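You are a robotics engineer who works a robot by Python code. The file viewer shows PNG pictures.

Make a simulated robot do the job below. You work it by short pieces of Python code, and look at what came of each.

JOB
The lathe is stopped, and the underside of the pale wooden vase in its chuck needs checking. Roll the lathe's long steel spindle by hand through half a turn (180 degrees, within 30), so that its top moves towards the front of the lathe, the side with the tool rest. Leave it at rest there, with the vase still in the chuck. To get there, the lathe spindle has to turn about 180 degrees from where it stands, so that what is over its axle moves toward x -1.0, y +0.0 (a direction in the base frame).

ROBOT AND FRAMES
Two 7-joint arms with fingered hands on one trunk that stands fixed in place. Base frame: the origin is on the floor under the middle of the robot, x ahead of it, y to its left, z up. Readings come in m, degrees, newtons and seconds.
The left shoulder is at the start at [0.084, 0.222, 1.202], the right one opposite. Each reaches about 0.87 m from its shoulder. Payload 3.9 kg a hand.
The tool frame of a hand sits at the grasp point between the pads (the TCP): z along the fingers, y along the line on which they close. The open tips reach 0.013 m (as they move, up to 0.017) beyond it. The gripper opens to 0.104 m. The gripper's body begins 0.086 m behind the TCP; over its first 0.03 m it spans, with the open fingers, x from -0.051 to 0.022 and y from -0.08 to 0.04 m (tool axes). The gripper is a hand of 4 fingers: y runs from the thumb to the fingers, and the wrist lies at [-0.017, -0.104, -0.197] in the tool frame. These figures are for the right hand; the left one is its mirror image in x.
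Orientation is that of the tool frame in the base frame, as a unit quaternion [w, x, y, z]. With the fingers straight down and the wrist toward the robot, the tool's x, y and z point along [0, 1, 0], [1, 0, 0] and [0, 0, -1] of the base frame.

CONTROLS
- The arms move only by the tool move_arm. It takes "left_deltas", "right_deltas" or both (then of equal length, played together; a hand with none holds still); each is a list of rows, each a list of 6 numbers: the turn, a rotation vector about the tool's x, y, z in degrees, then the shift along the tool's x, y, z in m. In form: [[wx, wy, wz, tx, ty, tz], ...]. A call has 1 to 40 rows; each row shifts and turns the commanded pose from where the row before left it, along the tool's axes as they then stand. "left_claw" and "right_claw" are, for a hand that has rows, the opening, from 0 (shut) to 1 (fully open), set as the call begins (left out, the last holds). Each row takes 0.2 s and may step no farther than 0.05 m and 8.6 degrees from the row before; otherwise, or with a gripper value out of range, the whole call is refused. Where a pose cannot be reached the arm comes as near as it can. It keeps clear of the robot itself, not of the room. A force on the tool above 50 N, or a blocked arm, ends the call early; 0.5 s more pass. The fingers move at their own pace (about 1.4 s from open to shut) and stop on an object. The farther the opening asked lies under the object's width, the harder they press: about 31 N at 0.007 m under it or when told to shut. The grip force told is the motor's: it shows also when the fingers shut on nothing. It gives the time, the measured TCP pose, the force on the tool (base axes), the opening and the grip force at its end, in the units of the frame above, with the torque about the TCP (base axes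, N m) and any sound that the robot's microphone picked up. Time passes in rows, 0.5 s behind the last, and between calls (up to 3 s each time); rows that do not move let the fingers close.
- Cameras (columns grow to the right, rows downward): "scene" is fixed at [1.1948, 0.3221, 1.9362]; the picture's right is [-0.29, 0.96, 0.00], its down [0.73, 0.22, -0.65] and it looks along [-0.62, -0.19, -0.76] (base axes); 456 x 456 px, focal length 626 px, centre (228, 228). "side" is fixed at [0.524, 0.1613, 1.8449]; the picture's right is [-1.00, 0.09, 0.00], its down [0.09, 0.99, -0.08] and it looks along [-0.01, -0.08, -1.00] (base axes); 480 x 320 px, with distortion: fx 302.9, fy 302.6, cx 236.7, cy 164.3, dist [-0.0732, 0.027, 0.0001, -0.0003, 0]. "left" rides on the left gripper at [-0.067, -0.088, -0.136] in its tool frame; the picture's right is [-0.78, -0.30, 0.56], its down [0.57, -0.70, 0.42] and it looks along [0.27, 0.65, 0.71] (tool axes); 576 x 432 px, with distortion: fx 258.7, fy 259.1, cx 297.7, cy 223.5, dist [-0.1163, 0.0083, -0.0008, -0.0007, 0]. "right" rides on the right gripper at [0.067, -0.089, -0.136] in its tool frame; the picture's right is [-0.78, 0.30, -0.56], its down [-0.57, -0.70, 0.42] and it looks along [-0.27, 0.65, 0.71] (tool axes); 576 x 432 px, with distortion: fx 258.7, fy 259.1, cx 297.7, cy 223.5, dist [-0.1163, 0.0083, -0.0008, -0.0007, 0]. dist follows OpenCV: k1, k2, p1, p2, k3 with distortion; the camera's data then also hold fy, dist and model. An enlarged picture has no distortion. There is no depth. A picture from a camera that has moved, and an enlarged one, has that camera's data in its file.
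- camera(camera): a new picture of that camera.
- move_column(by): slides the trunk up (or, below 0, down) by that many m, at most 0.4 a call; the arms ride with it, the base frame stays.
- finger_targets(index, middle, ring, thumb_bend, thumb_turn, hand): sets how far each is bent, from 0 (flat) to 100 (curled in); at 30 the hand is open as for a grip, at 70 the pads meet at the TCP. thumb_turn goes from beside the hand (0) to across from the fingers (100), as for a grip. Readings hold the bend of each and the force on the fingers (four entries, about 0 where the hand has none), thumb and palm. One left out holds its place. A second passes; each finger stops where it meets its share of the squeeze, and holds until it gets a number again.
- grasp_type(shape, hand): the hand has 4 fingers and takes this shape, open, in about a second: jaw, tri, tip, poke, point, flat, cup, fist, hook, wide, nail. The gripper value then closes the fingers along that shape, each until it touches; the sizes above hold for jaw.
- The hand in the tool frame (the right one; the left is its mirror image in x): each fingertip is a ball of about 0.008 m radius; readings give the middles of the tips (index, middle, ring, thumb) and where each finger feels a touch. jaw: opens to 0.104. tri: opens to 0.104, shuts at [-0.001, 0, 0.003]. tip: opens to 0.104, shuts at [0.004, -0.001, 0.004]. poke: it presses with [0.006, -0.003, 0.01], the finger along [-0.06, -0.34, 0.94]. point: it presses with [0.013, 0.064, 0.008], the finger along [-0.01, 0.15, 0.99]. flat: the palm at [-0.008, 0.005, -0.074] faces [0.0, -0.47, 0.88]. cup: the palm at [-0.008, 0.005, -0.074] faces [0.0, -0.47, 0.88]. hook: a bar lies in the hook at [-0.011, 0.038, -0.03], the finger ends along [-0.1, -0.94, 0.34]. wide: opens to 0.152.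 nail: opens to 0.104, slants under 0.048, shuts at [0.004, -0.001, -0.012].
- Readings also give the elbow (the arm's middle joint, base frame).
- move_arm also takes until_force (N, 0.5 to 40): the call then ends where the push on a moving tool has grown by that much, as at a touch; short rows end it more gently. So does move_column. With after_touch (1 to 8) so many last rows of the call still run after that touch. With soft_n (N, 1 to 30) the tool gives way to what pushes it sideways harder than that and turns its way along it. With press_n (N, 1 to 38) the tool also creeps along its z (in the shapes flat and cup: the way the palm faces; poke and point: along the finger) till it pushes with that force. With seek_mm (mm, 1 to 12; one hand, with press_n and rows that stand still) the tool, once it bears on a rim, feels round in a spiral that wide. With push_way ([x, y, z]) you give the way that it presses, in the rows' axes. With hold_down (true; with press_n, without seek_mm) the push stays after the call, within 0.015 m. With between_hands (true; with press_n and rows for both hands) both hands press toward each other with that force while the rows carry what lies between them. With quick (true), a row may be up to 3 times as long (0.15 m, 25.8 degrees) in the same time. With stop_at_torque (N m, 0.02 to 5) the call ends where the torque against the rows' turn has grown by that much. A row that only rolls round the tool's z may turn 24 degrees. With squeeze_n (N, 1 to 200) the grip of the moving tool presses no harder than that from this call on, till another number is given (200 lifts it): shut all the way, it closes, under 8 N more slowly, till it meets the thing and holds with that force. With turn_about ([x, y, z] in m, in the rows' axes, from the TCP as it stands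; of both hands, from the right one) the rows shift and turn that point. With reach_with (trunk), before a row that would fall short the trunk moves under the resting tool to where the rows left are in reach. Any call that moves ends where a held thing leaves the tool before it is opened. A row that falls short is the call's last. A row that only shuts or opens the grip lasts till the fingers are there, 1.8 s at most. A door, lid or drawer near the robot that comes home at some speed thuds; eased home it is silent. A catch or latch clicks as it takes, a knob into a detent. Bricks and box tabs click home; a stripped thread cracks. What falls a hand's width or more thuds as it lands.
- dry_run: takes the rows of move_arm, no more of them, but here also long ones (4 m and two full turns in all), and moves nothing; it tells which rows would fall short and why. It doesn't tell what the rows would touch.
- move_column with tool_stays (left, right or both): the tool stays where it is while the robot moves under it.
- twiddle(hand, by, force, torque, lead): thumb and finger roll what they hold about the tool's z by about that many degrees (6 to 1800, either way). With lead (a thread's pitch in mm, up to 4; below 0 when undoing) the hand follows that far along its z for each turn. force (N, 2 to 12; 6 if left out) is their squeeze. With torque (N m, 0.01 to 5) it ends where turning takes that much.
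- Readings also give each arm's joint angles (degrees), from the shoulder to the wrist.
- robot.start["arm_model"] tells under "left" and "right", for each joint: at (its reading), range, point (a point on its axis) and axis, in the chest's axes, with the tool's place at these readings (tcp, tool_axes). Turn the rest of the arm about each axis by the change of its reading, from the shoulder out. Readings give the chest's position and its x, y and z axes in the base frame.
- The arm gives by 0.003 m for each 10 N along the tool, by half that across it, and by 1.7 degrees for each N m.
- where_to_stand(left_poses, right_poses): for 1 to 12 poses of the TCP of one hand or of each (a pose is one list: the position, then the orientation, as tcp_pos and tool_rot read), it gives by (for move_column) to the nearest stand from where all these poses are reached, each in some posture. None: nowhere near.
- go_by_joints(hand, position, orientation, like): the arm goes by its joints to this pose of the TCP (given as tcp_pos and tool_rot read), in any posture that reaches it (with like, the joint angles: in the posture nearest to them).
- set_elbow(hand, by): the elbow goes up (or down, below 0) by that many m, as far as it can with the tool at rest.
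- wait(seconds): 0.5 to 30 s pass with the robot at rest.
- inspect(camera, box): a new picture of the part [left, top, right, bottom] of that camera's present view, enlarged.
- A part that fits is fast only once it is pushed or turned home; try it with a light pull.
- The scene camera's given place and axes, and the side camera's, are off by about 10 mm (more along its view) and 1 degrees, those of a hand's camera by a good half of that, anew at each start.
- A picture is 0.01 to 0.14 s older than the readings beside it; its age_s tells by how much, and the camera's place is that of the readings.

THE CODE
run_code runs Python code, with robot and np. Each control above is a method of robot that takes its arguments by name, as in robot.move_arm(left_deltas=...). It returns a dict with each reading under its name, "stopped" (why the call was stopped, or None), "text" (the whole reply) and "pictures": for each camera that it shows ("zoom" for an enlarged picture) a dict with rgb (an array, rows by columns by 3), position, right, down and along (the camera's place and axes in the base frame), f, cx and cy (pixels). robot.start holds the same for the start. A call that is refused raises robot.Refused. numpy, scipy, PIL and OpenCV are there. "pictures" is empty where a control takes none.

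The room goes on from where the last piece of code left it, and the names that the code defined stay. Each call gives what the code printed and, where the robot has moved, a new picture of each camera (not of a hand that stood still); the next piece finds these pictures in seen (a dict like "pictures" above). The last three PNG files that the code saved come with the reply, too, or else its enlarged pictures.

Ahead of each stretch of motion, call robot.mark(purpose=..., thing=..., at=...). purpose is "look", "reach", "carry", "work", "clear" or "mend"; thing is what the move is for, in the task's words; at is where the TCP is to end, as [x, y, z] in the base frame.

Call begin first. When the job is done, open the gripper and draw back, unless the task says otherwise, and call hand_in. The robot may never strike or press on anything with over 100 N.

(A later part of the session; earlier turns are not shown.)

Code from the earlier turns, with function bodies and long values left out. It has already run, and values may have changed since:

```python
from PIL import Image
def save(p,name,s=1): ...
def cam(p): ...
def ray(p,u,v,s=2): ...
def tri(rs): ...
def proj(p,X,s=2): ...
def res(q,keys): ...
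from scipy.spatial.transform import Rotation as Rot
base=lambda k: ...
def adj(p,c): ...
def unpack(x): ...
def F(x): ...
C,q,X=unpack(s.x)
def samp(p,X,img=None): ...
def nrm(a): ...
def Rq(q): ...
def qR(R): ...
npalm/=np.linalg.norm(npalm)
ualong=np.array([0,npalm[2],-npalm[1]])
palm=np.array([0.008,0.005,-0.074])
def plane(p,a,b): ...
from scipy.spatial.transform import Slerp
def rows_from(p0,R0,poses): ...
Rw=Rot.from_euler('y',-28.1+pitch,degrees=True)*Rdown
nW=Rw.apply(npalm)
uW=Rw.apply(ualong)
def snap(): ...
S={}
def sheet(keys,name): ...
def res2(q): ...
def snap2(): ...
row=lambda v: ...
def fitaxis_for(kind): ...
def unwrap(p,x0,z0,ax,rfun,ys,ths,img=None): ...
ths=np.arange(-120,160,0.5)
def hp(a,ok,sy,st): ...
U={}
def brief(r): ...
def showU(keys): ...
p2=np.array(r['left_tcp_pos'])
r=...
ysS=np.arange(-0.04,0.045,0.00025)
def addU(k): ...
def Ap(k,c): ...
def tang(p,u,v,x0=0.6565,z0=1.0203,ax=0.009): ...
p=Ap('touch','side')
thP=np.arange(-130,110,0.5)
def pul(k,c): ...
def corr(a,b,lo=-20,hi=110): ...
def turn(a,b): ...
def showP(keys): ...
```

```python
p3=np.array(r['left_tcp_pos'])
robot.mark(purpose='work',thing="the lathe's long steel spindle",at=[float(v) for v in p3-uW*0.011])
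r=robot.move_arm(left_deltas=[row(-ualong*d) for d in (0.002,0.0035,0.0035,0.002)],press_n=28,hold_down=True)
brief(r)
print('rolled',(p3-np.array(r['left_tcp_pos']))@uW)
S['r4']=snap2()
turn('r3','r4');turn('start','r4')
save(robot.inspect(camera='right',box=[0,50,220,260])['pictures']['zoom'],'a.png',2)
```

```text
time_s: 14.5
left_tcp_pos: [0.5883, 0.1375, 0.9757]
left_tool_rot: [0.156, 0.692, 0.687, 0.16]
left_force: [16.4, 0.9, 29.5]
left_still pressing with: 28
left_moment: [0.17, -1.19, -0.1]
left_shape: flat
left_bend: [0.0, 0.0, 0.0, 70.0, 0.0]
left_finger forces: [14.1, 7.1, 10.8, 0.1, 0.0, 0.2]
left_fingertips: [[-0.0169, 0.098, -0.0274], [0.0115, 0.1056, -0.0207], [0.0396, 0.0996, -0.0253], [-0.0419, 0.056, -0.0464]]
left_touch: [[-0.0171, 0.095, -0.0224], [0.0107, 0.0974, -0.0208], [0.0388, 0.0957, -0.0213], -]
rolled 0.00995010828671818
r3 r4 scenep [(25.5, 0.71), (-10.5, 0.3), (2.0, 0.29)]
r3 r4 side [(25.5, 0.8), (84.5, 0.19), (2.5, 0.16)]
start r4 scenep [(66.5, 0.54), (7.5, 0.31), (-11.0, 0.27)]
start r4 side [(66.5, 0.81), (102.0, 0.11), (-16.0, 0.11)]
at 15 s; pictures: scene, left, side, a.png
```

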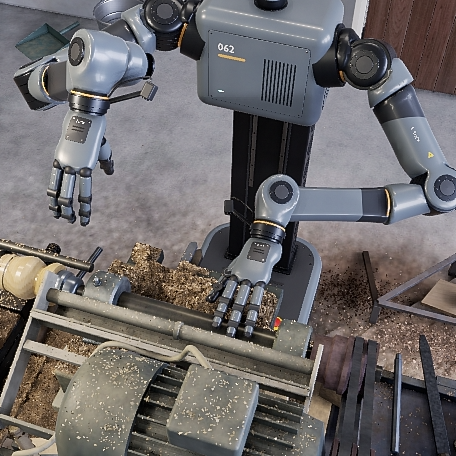

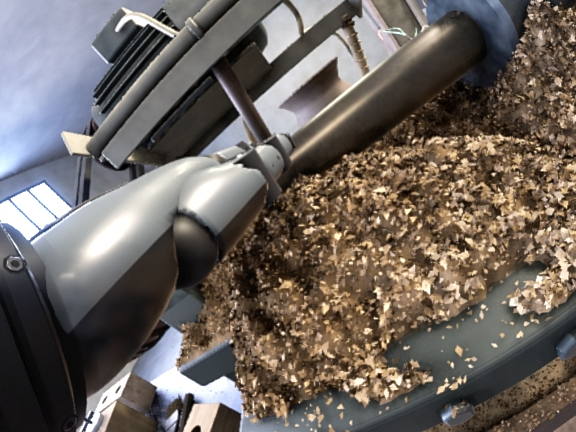

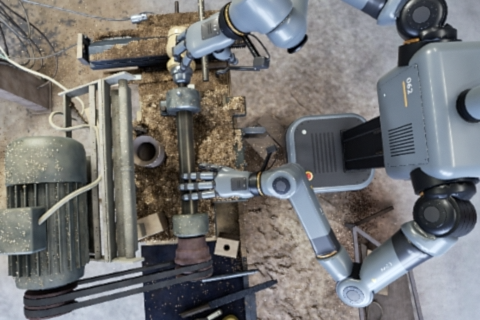

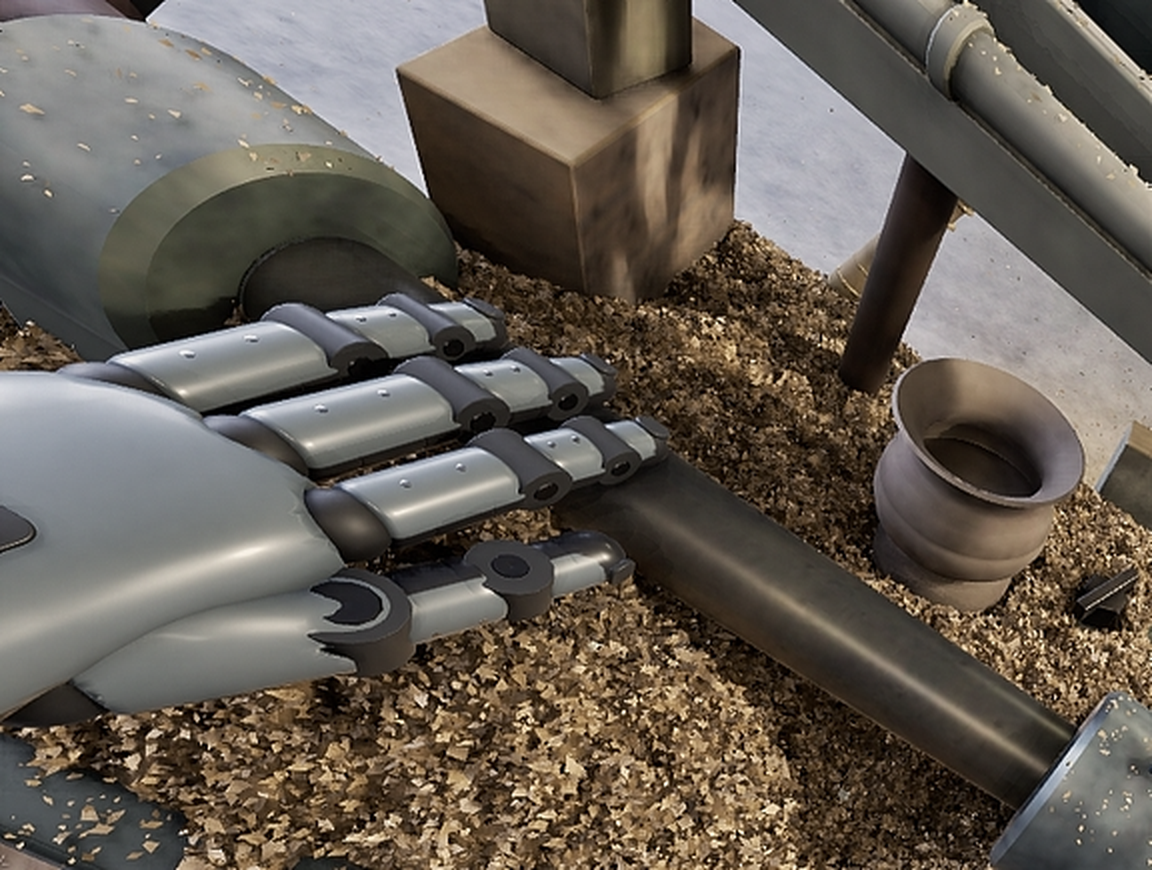

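```python
ringpt=np.array([0.038,palm[1],palm[2]])+0.050*ualong-0.001*npalm   # pad of the ring finger where the stroke starts
Rw2=Rot.from_rotvec(uW*np.radians(-11))*Rw
ax2=np.array([0.659,0.172,1.0163])
goal=ax2-nW*(0.0217+0.008)
pm=np.array(r['left_tcp_pos'])
pc=pm+np.array([-0.003,0,-0.004])     # commanded pose lies a little behind and under the loaded one
g0=pc+Rw.apply(ringpt)
print(g0,goal)
Bz=[g0,g0-nW*0.034,goal-nW*0.018-uW*0.012,goal]
sl=Slerp([0,1],Rot.concatenate([Rw,Rw2]));poses=[];N=9
for i in range(1,N+1):
    t=i/N
    c=(1-t)**3*Bz[0]+3*(1-t)**2*t*Bz[1]+3*(1-t)*t*t*Bz[2]+t**3*Bz[3]
    R=sl(np.clip((t-0.15)/0.6,0,1));poses.append((c-R.apply(ringpt),R))
    th=poses[-1][0]+R.apply([-0.042,0.056,-0.047])
    print(i,c.round(4),'thumb gap',round(np.hypot(th[0]-0.659,th[2]-1.0163)-0.0217-0.008,4))
rows=rows_from(pc,Rw,poses)
d=robot.dry_run(left_deltas=rows);print(d['text'])
print([(poses[-1][0]+Rw2.apply(t)).round(3) for t in r['left_fingertips']])
```

```text
[0.61192221 0.1755     1.03790689] [0.66210773 0.172      1.04583696]
1 [0.6142 0.1754 1.0477] thumb gap 0.018
2 [0.6185 0.1751 1.0548] thumb gap 0.021
3 [0.6243 0.1746 1.0592] thumb gap 0.0235
4 [0.631  0.174  1.0614] thumb gap 0.025
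5 [0.6382 0.1735 1.0615] thumb gap 0.0256
6 [0.6454 0.1729 1.0598] thumb gap 0.0255
7 [0.6521 0.1724 1.0565] thumb gap 0.0241
8 [0.6579 0.1721 1.0517] thumb gap 0.02
9 [0.6621 0.172  1.0458] thumb gap 0.0152
every row is in reach
left fingertips at the last pose, as now bent (base frame): [[0.714, 0.118, 1.035], [0.724, 0.145, 1.025], [0.714, 0.173, 1.023], [0.668, 0.094, 1.042]]
[array([0.717, 0.118, 1.052]), array([0.726, 0.146, 1.044]), array([0.718, 0.174, 1.04 ]), array([0.672, 0.093, 1.059])]
at 15 s; pictures: scene, side
```

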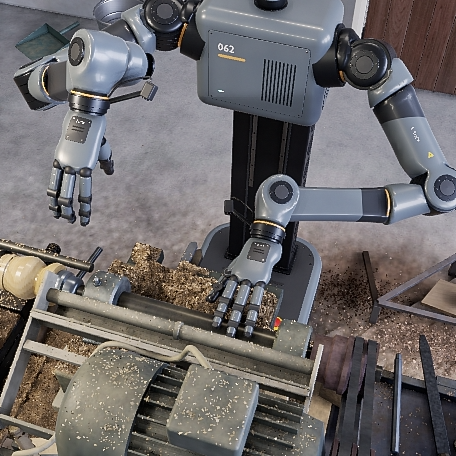

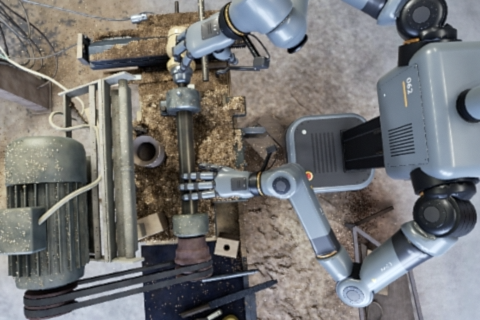

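```python
import re
def drytips(rows):
    t=robot.dry_run(left_deltas=rows)['text']
    return np.array(eval(re.search(r'\(base frame\): (\[\[.*?\]\])',t).group(1))),t
T0,_=drytips([[0,0,0,0,0,0]])
ft=np.array(r['left_fingertips'])
pc=(T0-Rw.apply(ft)).mean(0);print(pc,(T0-Rw.apply(ft)-pc).round(4))
g0=pc+Rw.apply(ringpt);gm=np.array([g0[0]+0.005,g0[1],1.040])
print(g0,goal)
poses=[((g0+(gm-g0)*f)-Rw.apply(ringpt),Rw) for f in (0.4,1.0)]
Bz=[gm,gm-nW*0.030,goal-nW*0.018-uW*0.012,goal];N=8
for i in range(1,N+1):
    t=i/N
    c=(1-t)**3*Bz[0]+3*(1-t)**2*t*Bz[1]+3*(1-t)*t*t*Bz[2]+t**3*Bz[3]
    R=sl(np.clip((t-0.1)/0.6,0,1));poses.append((c-R.apply(ringpt),R))
rows=rows_from(pc,Rw,poses)
T1,t=drytips(rows);print(t);print([(poses[-1][0]+Rw2.apply(a)).round(3) for a in ft])
if 'every row is in reach' in t and np.abs(T1-(poses[-1][0]+Rw2.apply(ft))).max()<0.004:
    robot.mark(purpose='reach',thing="the lathe's long steel spindle",at=[float(v) for v in poses[-1][0]])
    r=robot.move_arm(left_deltas=rows);brief(r);print(poses[-1][0],qR(Rw2))
    S['h2']=snap2();turn('r4','h2')
    save(robot.inspect(camera='right',box=[0,50,220,260])['pictures']['zoom'],'a.png',2)
```

```text
[0.58231565 0.136925   0.95421553] [[ 0.0002 -0.     -0.0005]
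 [ 0.0016 -0.0004 -0.0011]
 [-0.0021 -0.0005  0.0009]
 [ 0.0003  0.001   0.0007]]
[0.60893785 0.174925   1.02042241] [0.66210773 0.172      1.04583696]
every row is in reach
left fingertips at the last pose, as now bent (base frame): [[0.717, 0.118, 1.052], [0.727, 0.145, 1.042], [0.717, 0.173, 1.041], [0.671, 0.095, 1.059]]
[array([0.717, 0.118, 1.052]), array([0.726, 0.146, 1.044]), array([0.718, 0.174, 1.04 ]), array([0.672, 0.093, 1.059])]
time_s: 17.2
left_tcp_pos: [0.6368, 0.1218, 0.9876]
left_tool_rot: [0.198, 0.673, 0.71, 0.07]
left_force: [0.2, -0.2, 1.0]
left_moment: [0.01, 0.0, -0.01]
left_shape: flat
left_bend: [0.0, 0.0, 0.0, 70.0, 0.0]
left_finger forces: [0.0, 0.1, 0.0, 0.1, 0.1, 0.1]
left_fingertips: [[-0.0177, 0.0962, -0.024], [0.0114, 0.1049, -0.0191], [0.0392, 0.0978, -0.0237], [-0.0414, 0.0557, -0.0465]]
[0.63637616 0.12160311 0.988095  ] [0.19969639326641633, 0.6709236038589705, 0.7106808085228523, 0.07011174436983504]
r4 h2 scenep [(4.0, 0.94), (98.5, 0.25), (40.5, 0.2)]
r4 h2 side [(4.0, 0.94), (63.5, 0.18), (37.5, 0.1)]
at 17 s; pictures: scene, left, side, a.png
```

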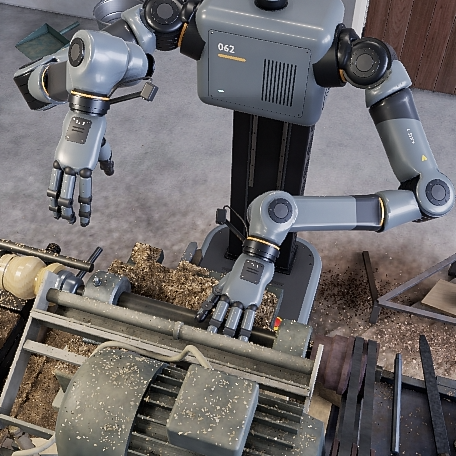

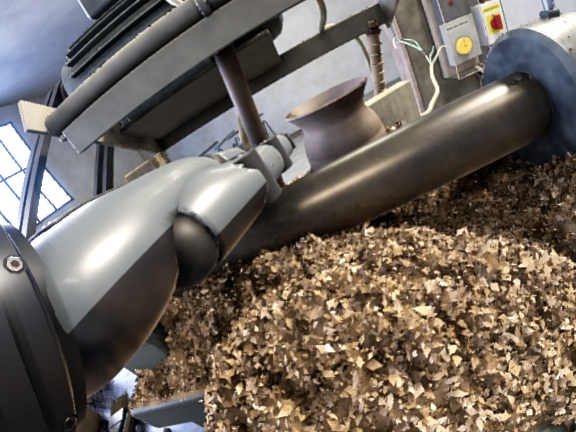

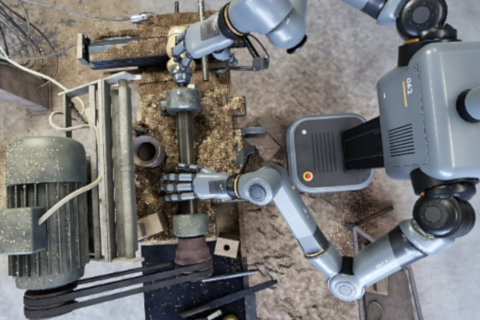

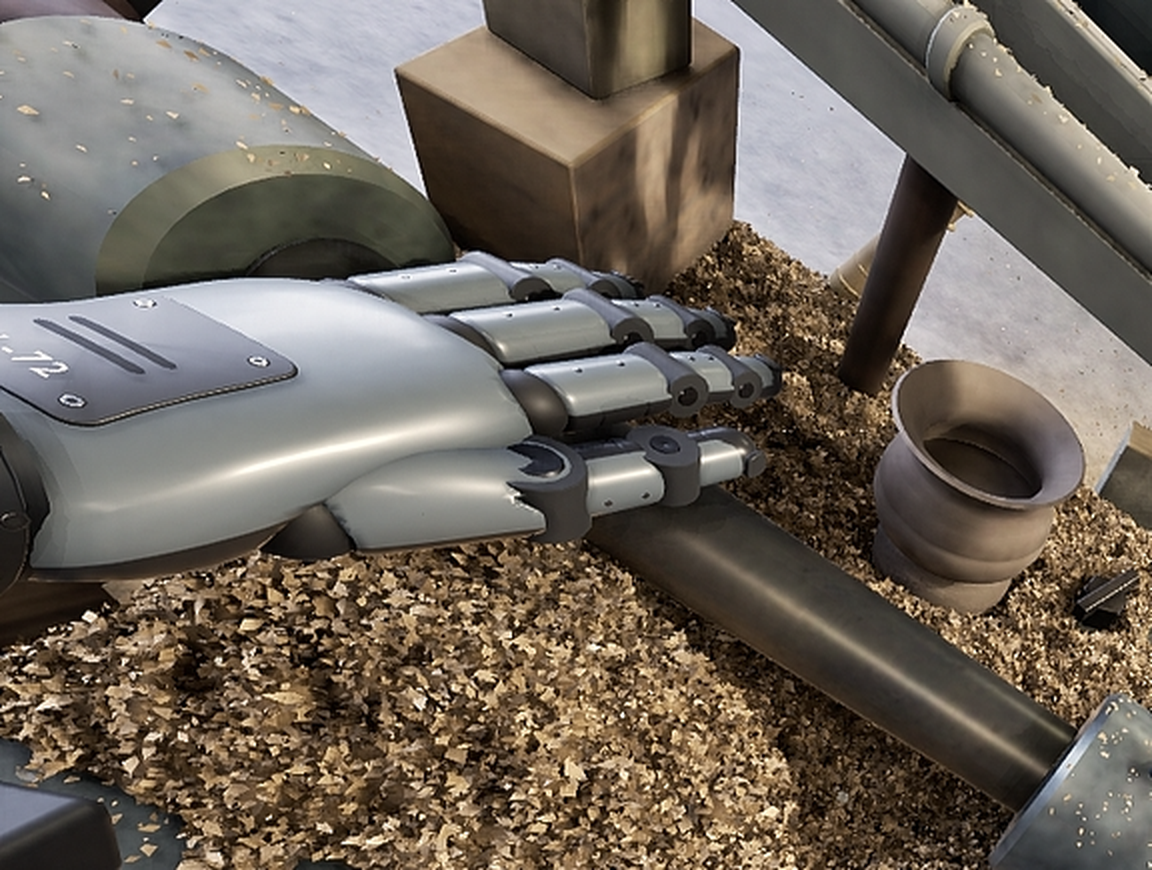

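```python
nT=Rw2.inv().apply(nW)
ph=np.array(r['left_tcp_pos'])
robot.mark(purpose='reach',thing="the lathe's long steel spindle",at=[float(v) for v in ph+nW*0.011])
r=robot.move_arm(left_deltas=[row(nT*0.004)]*5,until_force=5);brief(r)
p5=np.array(r['left_tcp_pos'])
if np.linalg.norm(r['left_force'])>2.0:
    robot.mark(purpose='work',thing="the lathe's long steel spindle",at=[float(v) for v in p5-uW*0.044])
    steps=(0.001,0.002,0.003,0.004,0.005,0.005,0.005,0.005,0.005,0.004,0.003,0.002)
    r=robot.move_arm(left_deltas=[row([0,0,0])]*3+[row(-ualong*d) for d in steps],press_n=28,push_way=[float(v) for v in nT],hold_down=True)
    brief(r);print('rolled',(p5-np.array(r['left_tcp_pos']))@uW)
    S['r5']=snap2()
    def first(u): return u[0][:59],u[1][:59]
    def turn2(a,b,lo=-20,hi=135):
        for c in('scenep','side'): print(a,b,c,corr(pul(a,c),pul(b,c),lo,hi))
        ua=pul(a,'scenep');ua=(ua[0][4:61],ua[1][4:61]);ub=pul(b,'side');ub=(ub[0][:57],ub[1][:57])
        print(a,b,'scene->side',corr(ua,ub,lo,hi))
    turn2('h2','h2');turn2('h2','r5');showP(['h2','r5'])
    save(robot.inspect(camera='right',box=[0,50,220,260])['pictures']['zoom'],'a.png',2)
```

```text
time_s: 19.0
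left_tcp_pos: [0.634, 0.1229, 0.9762]
left_tool_rot: [0.197, 0.674, 0.708, 0.073]
left_force: [0.8, 0.3, 1.3]
left_moment: [0.13, -0.03, -0.06]
left_shape: flat
left_bend: [0.0, 0.0, 0.0, 71.0, 0.0]
left_finger forces: [0.1, 0.1, 2.3, 0.0, 0.0, 0.0]
left_fingertips: [[-0.0177, 0.0962, -0.024], [0.0114, 0.1049, -0.0191], [0.0382, 0.0979, -0.0242], [-0.0414, 0.0557, -0.0465]]
left_touch: [-, -, [0.0365, 0.0551, -0.051], -]
stopped in row 5 (left hand): the force on the tool changed by as much as was asked; the commanded pose now lies on the row's line, as far along as the tool got
at 19 s; pictures: scene, left, side
```

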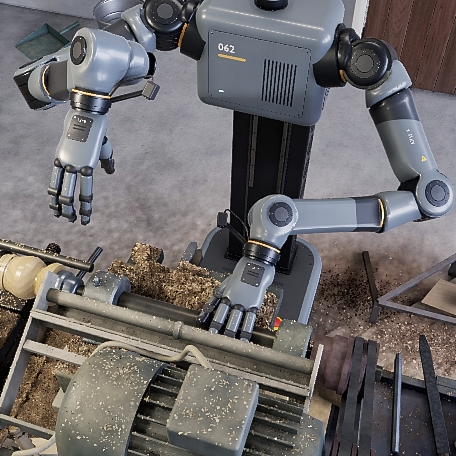

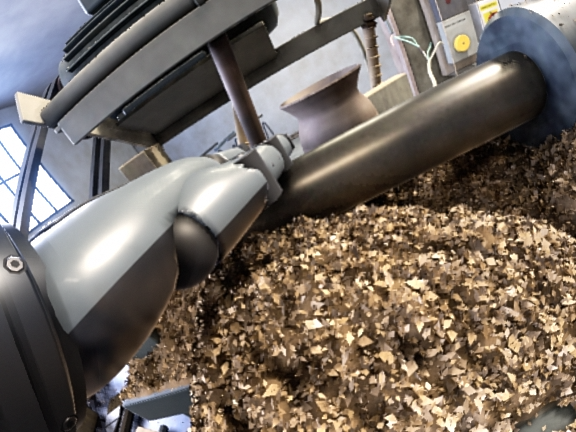

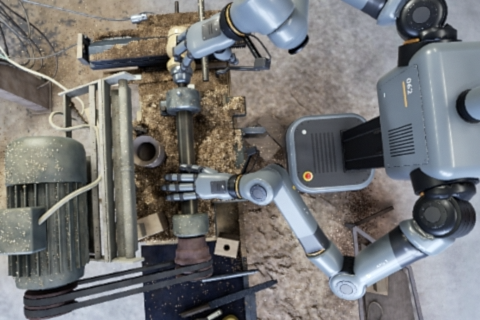

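```python
robot.mark(purpose='work',thing="the lathe's long steel spindle",at=[float(v) for v in p5-uW*0.044])
steps=(0.001,0.002,0.003,0.004,0.005,0.005,0.005,0.005,0.005,0.004,0.003,0.002)
r=robot.move_arm(left_deltas=[row([0,0,0])]*3+[row(-ualong*d) for d in steps],press_n=28,push_way=[float(v) for v in nT],hold_down=True)
brief(r);print('rolled',(p5-np.array(r['left_tcp_pos']))@uW)
S['r5']=snap2()
def turn2(a,b,lo=-20,hi=135):
    for c in('scenep','side'): print(a,b,c,corr(pul(a,c),pul(b,c),lo,hi))
    ua=pul(a,'scenep');ua=(ua[0][4:61],ua[1][4:61]);ub=pul(b,'side');ub=(ub[0][:57],ub[1][:57])
    print(a,b,'scene->side',corr(ua,ub,lo,hi))
turn2('h2','h2');turn2('h2','r5');showP(['h2','r5'])
save(robot.inspect(camera='right',box=[0,50,220,260])['pictures']['zoom'],'a.png',2)
```

```text
time_s: 22.5
left_tcp_pos: [0.5939, 0.1231, 0.9731]
left_tool_rot: [0.212, 0.679, 0.696, 0.098]
left_force: [15.3, 0.3, 28.8]
left_still pressing with: 28
left_moment: [0.94, -1.09, -0.43]
left_shape: flat
left_bend: [0.0, 0.0, 0.0, 33.0, 0.0]
left_finger forces: [5.2, 9.0, 16.8, 0.0, 0.1, 0.1]
left_fingertips: [[-0.0171, 0.0972, -0.0264], [0.0116, 0.1088, -0.023], [0.039, 0.1032, -0.0316], [-0.0414, 0.0557, -0.0465]]
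left_touch: [[-0.0163, 0.0929, -0.0234], [0.0111, 0.0926, -0.0299], [0.0404, 0.0952, -0.0337], -]
rolled 0.03955549347796614
h2 h2 scenep [(0.0, 1.0), (121.5, 0.24), (93.5, 0.24)]
h2 h2 side [(0.0, 1.0), (118.0, 0.34), (59.0, 0.17)]
h2 h2 scene->side [(1.0, 0.75), (95.5, 0.36), (118.5, 0.21)]
h2 r5 scenep [(78.5, 0.56), (-2.0, 0.34), (-9.0, 0.32)]
h2 r5 side [(78.0, 0.7), (120.0, 0.3), (-11.5, 0.13)]
h2 r5 scene->side [(79.0, 0.65), (-15.0, 0.29), (127.0, 0.24)]
at 23 s; pictures: scene, left, side, p.png, a.png
```

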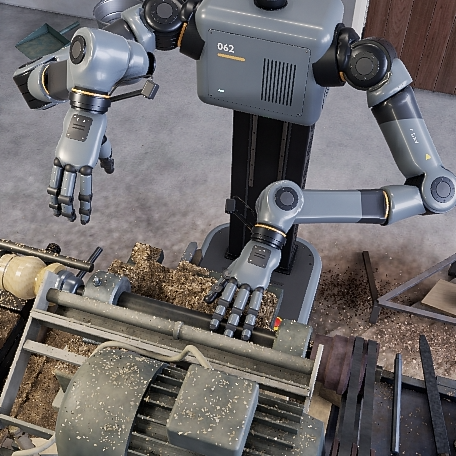

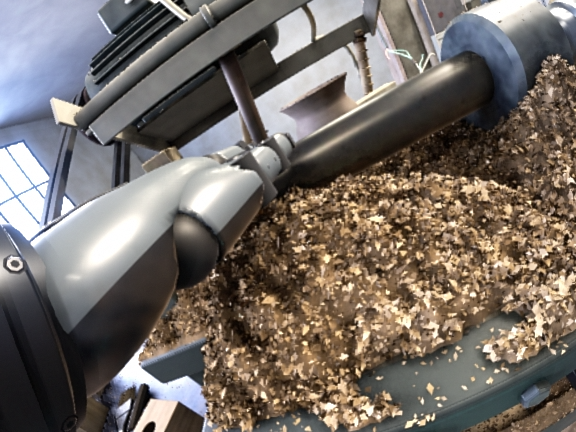

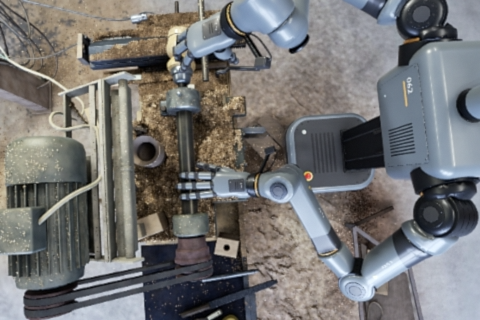

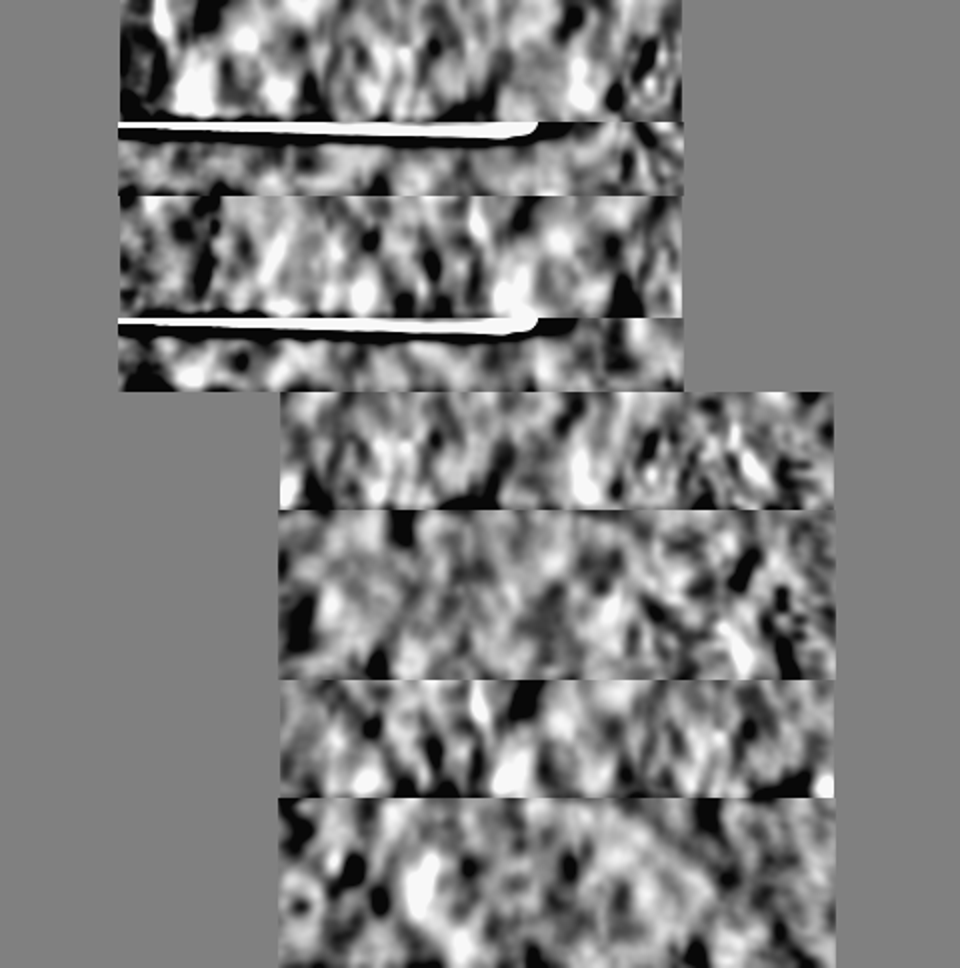

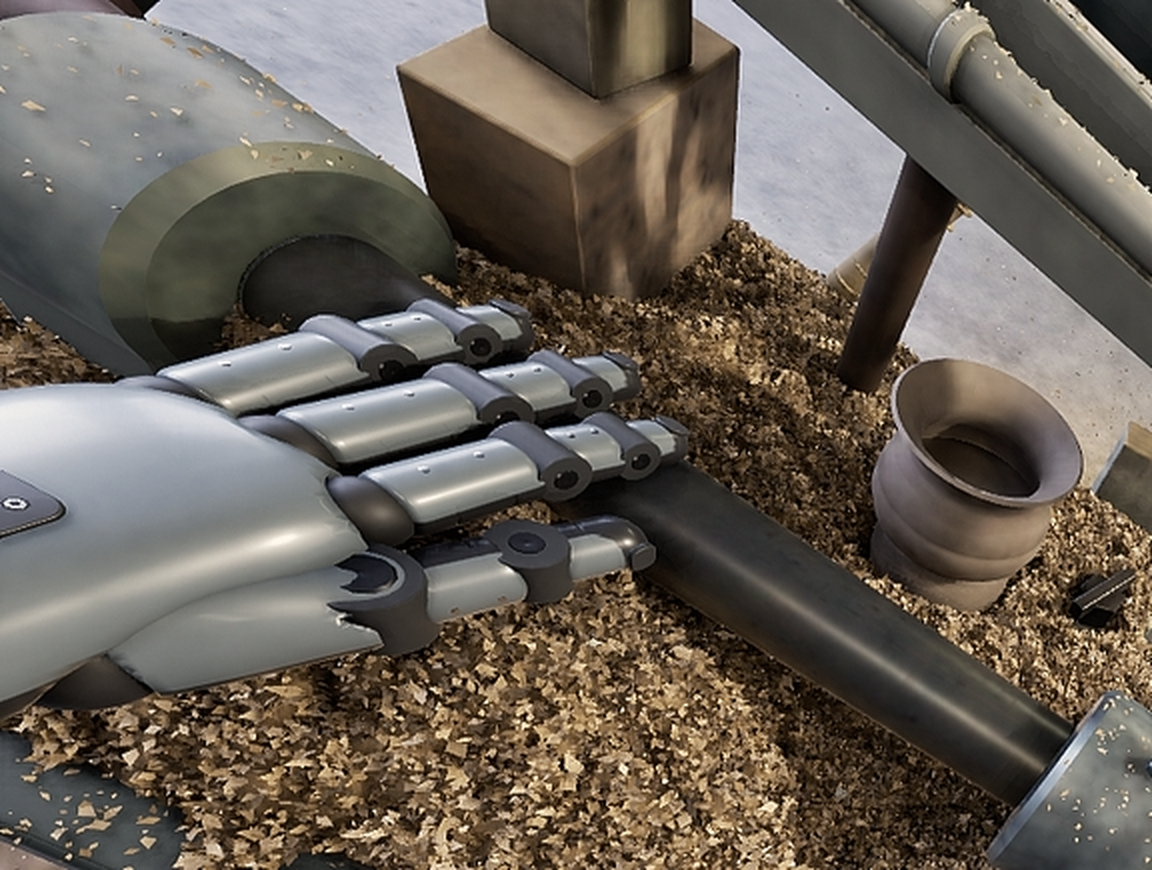

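```python
p6=np.array(r['left_tcp_pos'])
robot.mark(purpose='work',thing="the lathe's long steel spindle",at=[float(v) for v in p6-uW*0.011])
r=robot.move_arm(left_deltas=[row(-ualong*d) for d in (0.002,0.0035,0.0035,0.002)],press_n=28,push_way=[float(v) for v in nT],hold_down=True)
brief(r);print('rolled',(p6-np.array(r['left_tcp_pos']))@uW)
S['r6']=snap2()
turn2('r5','r6');turn2('h2','r6')
T0,_=drytips([[0,0,0,0,0,0]]);ft=np.array(r['left_fingertips'])
pc=(T0-Rw2.apply(ft)).mean(0);print(pc,(T0-Rw2.apply(ft)-pc).round(4))
save(robot.inspect(camera='right',box=[0,50,220,260])['pictures']['zoom'],'a.png',2)
```

```text
time_s: 23.8
left_tcp_pos: [0.5816, 0.1233, 0.9818]
left_tool_rot: [0.219, 0.676, 0.695, 0.108]
left_force: [8.1, 0.3, 29.1]
left_still pressing with: 28
left_moment: [1.08, -1.85, -0.22]
left_shape: flat
left_bend: [4.0, 1.0, 0.0, 33.0, 0.0]
left_finger forces: [1.3, 7.5, 19.6, 0.1, 0.1, 0.0]
left_fingertips: [[-0.016, 0.0922, -0.0208], [0.0107, 0.104, -0.0184], [0.0394, 0.098, -0.0244], [-0.0414, 0.0557, -0.0465]]
left_touch: [[-0.0151, 0.0921, -0.0147], [0.0123, 0.1016, -0.0137], [0.0392, 0.0971, -0.0214], -]
rolled 0.013142822988983772
r5 r6 scenep [(40.5, 0.7), (-2.0, 0.35), (-13.5, 0.29)]
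r5 r6 side [(41.0, 0.81), (130.0, 0.27), (98.0, 0.24)]
r5 r6 scene->side [(41.0, 0.71), (81.5, 0.25), (98.5, 0.2)]
h2 r6 scenep [(119.0, 0.6), (1.0, 0.34), (-4.5, 0.3)]
h2 r6 side [(118.5, 0.71), (60.5, 0.24), (29.0, 0.22)]
h2 r6 scene->side [(120.0, 0.56), (61.0, 0.28), (79.5, 0.12)]
[0.57764695 0.12279552 0.95943739] [[-0.0004  0.0001 -0.0003]
 [ 0.0003  0.0003 -0.0004]
 [-0.0004 -0.0004  0.0008]
 [ 0.0005  0.     -0.0001]]
at 24 s; pictures: scene, left, side, a.png
```

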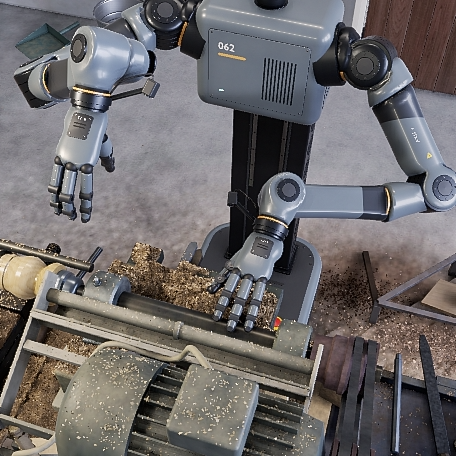

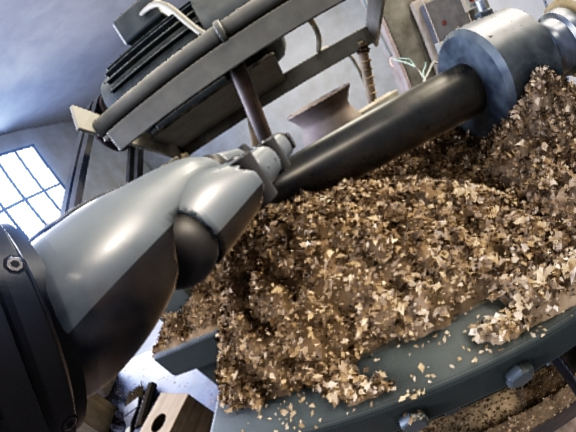

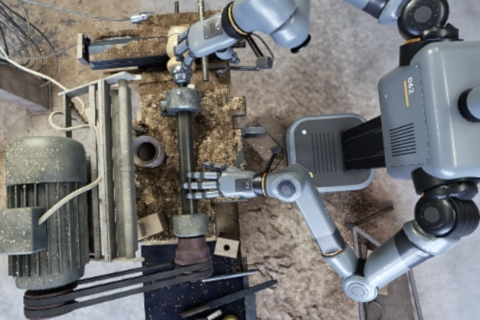

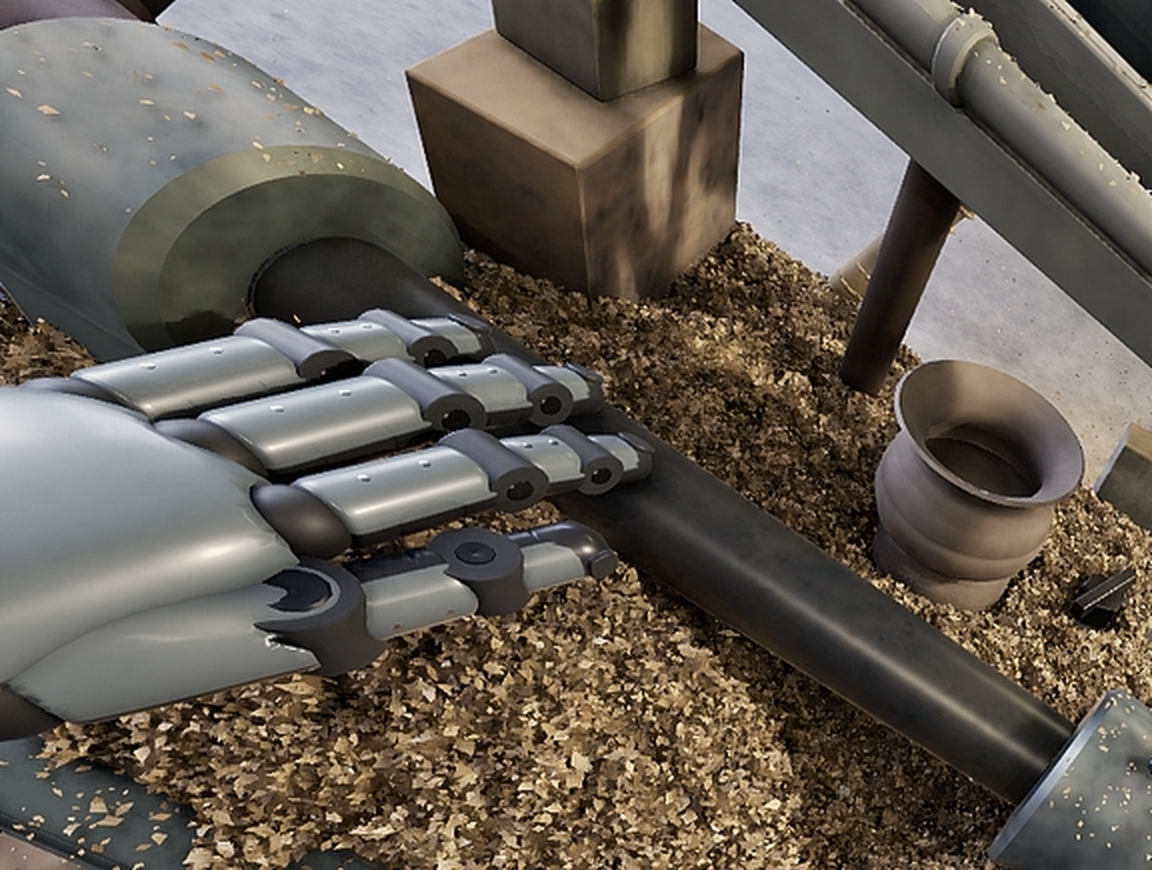

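```python
pm=np.array(r['left_tcp_pos']);pu=pm+np.array([0.002,0,0.004])
poses=[(pc+(pu-pc)*f,Rw2) for f in (0.3,0.65,1.0)]
end=np.array([0.50,0.19,1.13])
Bz=[pu,pu+np.array([0.004,0,0.06]),end+np.array([0.04,-0.04,-0.04]),end];N=9
for i in range(1,N+1):
    t=i/N;t=0.5*t+0.5*(3*t*t-2*t**3)
    poses.append(((1-t)**3*Bz[0]+3*(1-t)**2*t*Bz[1]+3*(1-t)*t*t*Bz[2]+t**3*Bz[3],Rw2))
rows=rows_from(pc,Rw2,poses)
T1,t=drytips(rows);print(t)
if 'every row is in reach' in t:
    robot.mark(purpose='clear',thing="the lathe's long steel spindle",at=[float(v) for v in end])
    r=robot.move_arm(left_deltas=rows,left_claw=1.0);brief(r)
    S['end']=snap2()
    turn2('r6','end');turn2('r5','end');turn2('start','h2')
    sheet(['start','end'],'sheet.png')
    save(robot.inspect(camera='side',box=[120,80,250,240])['pictures']['zoom'],'a.png',2)
    save(robot.inspect(camera='right',box=[0,50,270,310])['pictures']['zoom'],'b.png',2)
```

```text
every row is in reach
left fingertips at the last pose, as now bent (base frame): [[0.578, 0.186, 1.186], [0.59, 0.213, 1.182], [0.581, 0.241, 1.181], [0.536, 0.162, 1.201]]
time_s: 28.0
left_tcp_pos: [0.5007, 0.1865, 1.1286]
left_tool_rot: [0.199, 0.672, 0.709, 0.074]
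left_force: [-0.1, 0.4, -0.7]
left_moment: [0.01, 0.0, -0.01]
left_shape: flat
left_bend: [0.0, 0.0, 1.0, 33.0, 0.0]
left_finger forces: [0.0, 0.0, 0.1, 0.0, 0.0, 0.1]
left_fingertips: [[-0.0174, 0.0946, -0.0239], [0.0112, 0.1056, -0.0197], [0.038, 0.0938, -0.0196], [-0.0414, 0.0557, -0.0465]]
r6 end scenep [(0.0, 0.99), (117.0, 0.28), (23.0, 0.21)]
r6 end side [(0.0, 0.99), (123.0, 0.23), (110.0, 0.12)]
r6 end scene->side [(0.5, 0.71), (44.0, 0.18), (110.0, 0.15)]
r5 end scenep [(40.5, 0.7), (-1.5, 0.36), (-13.5, 0.29)]
r5 end side [(41.0, 0.81), (130.0, 0.26), (97.5, 0.22)]
r5 end scene->side [(41.5, 0.7), (82.0, 0.26), (98.5, 0.18)]
start h2 scenep [(70.5, 0.52), (127.5, 0.41), (-6.5, 0.32)]
start h2 side [(70.5, 0.82), (128.5, 0.38), (106.0, 0.16)]
start h2 scene->side [(71.5, 0.58), (131.5, 0.26), (30.0, 0.19)]
at 28 s; pictures: scene, right, left, side, sheet.png, a.png, b.png
```

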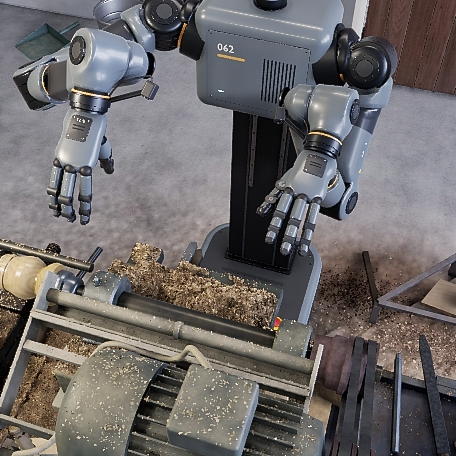

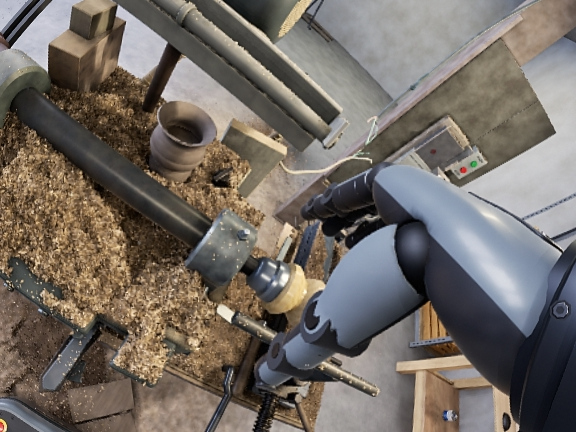

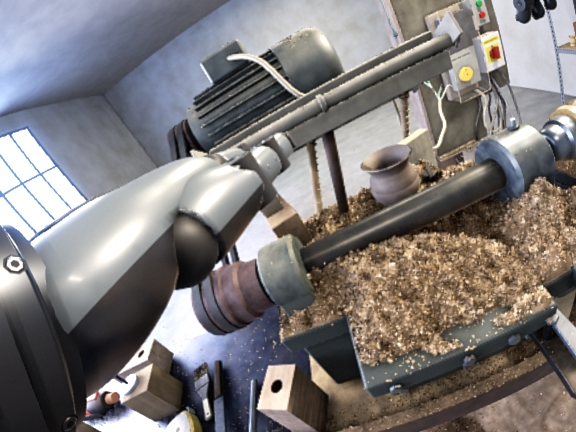

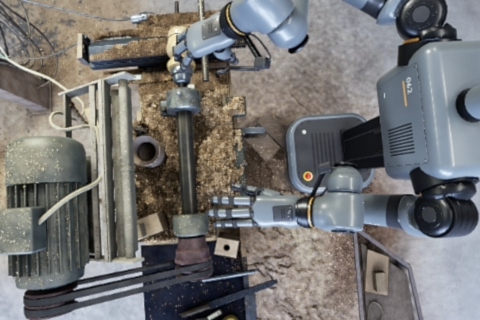

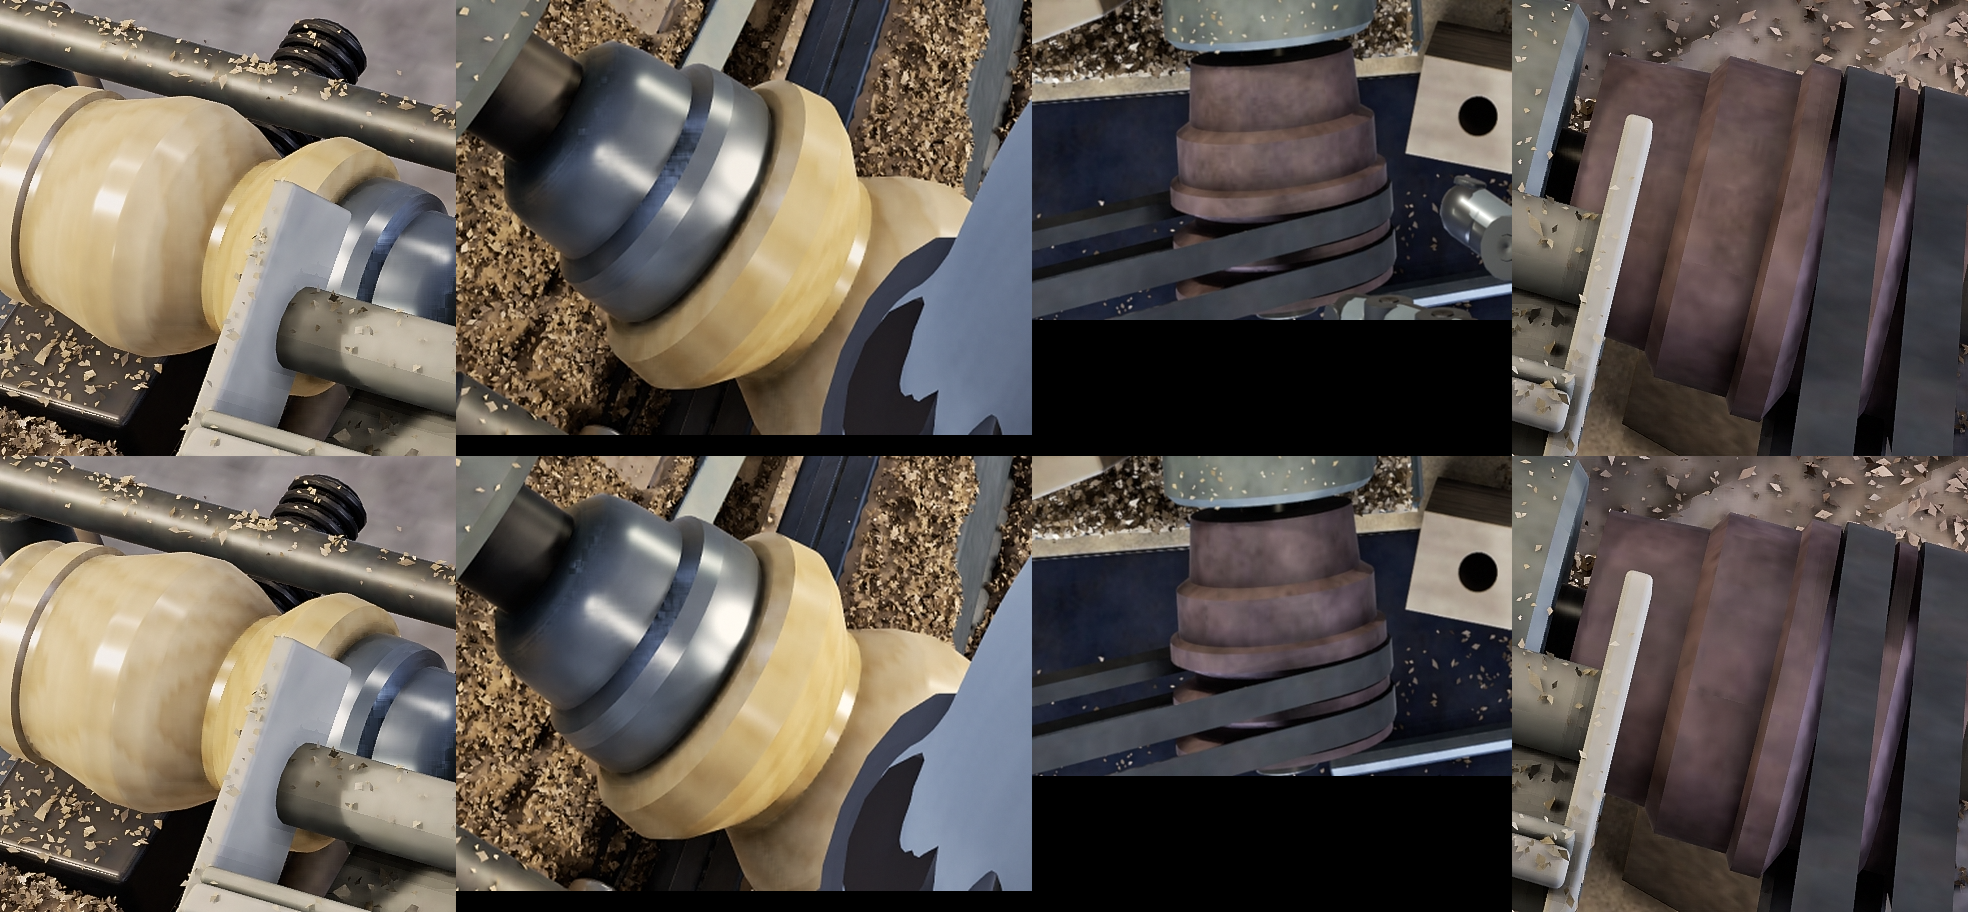

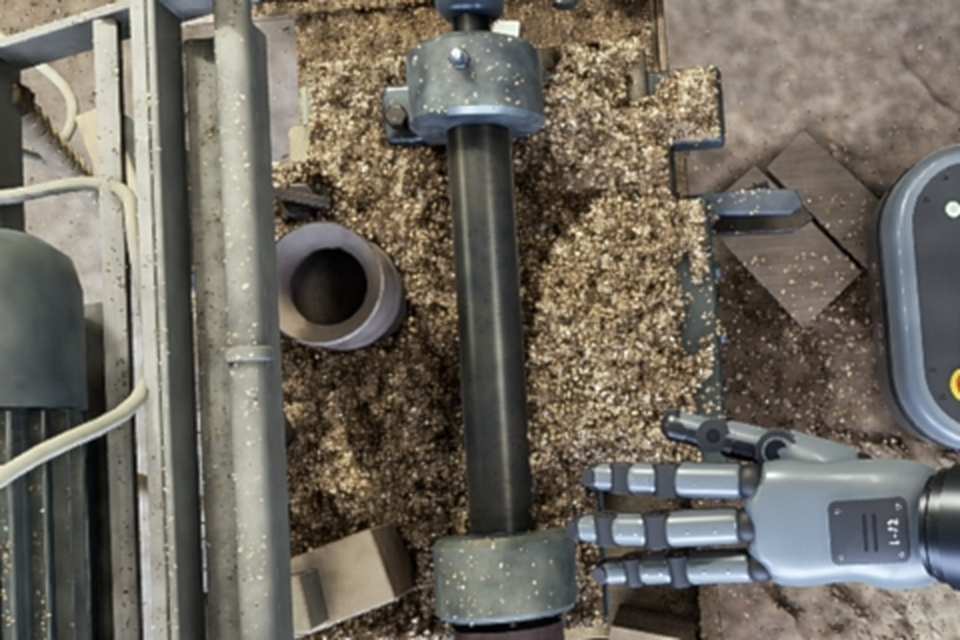

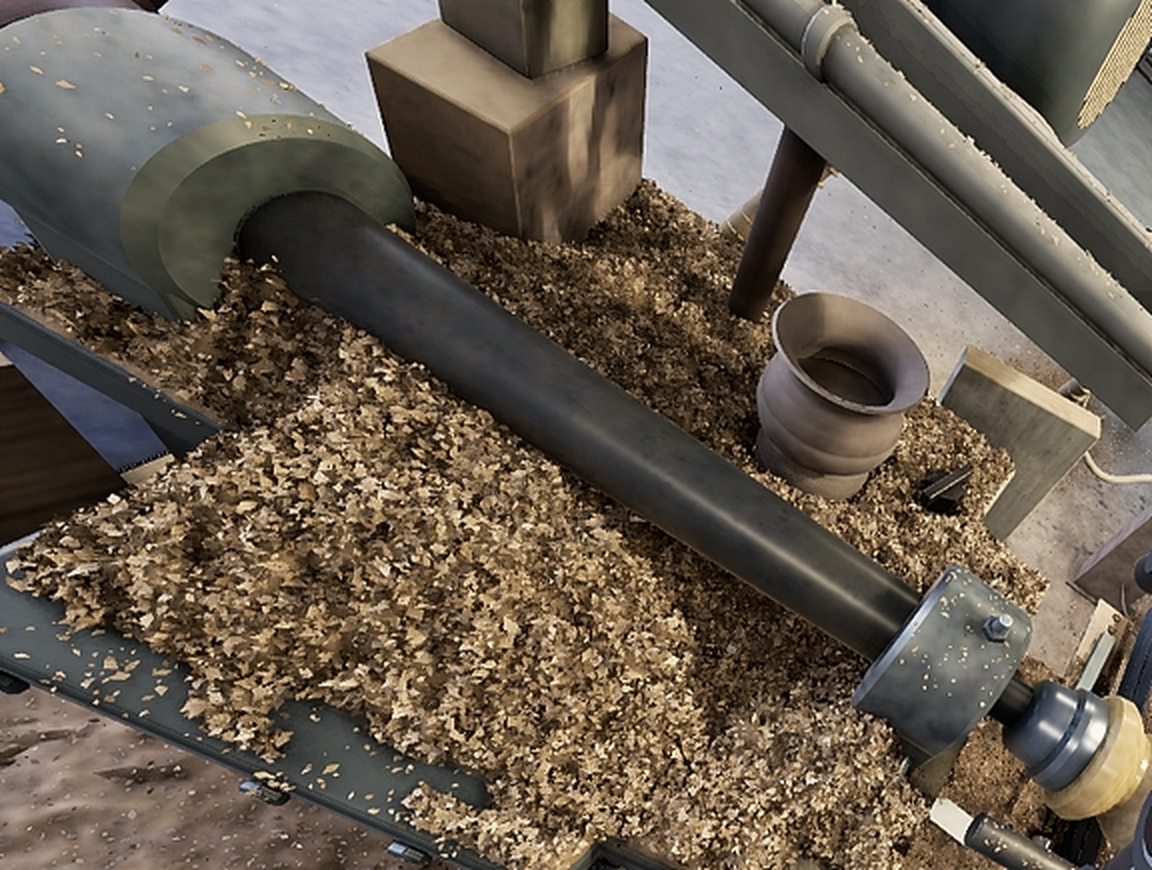

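Request:
hand_in()

```text
Handed in.
```

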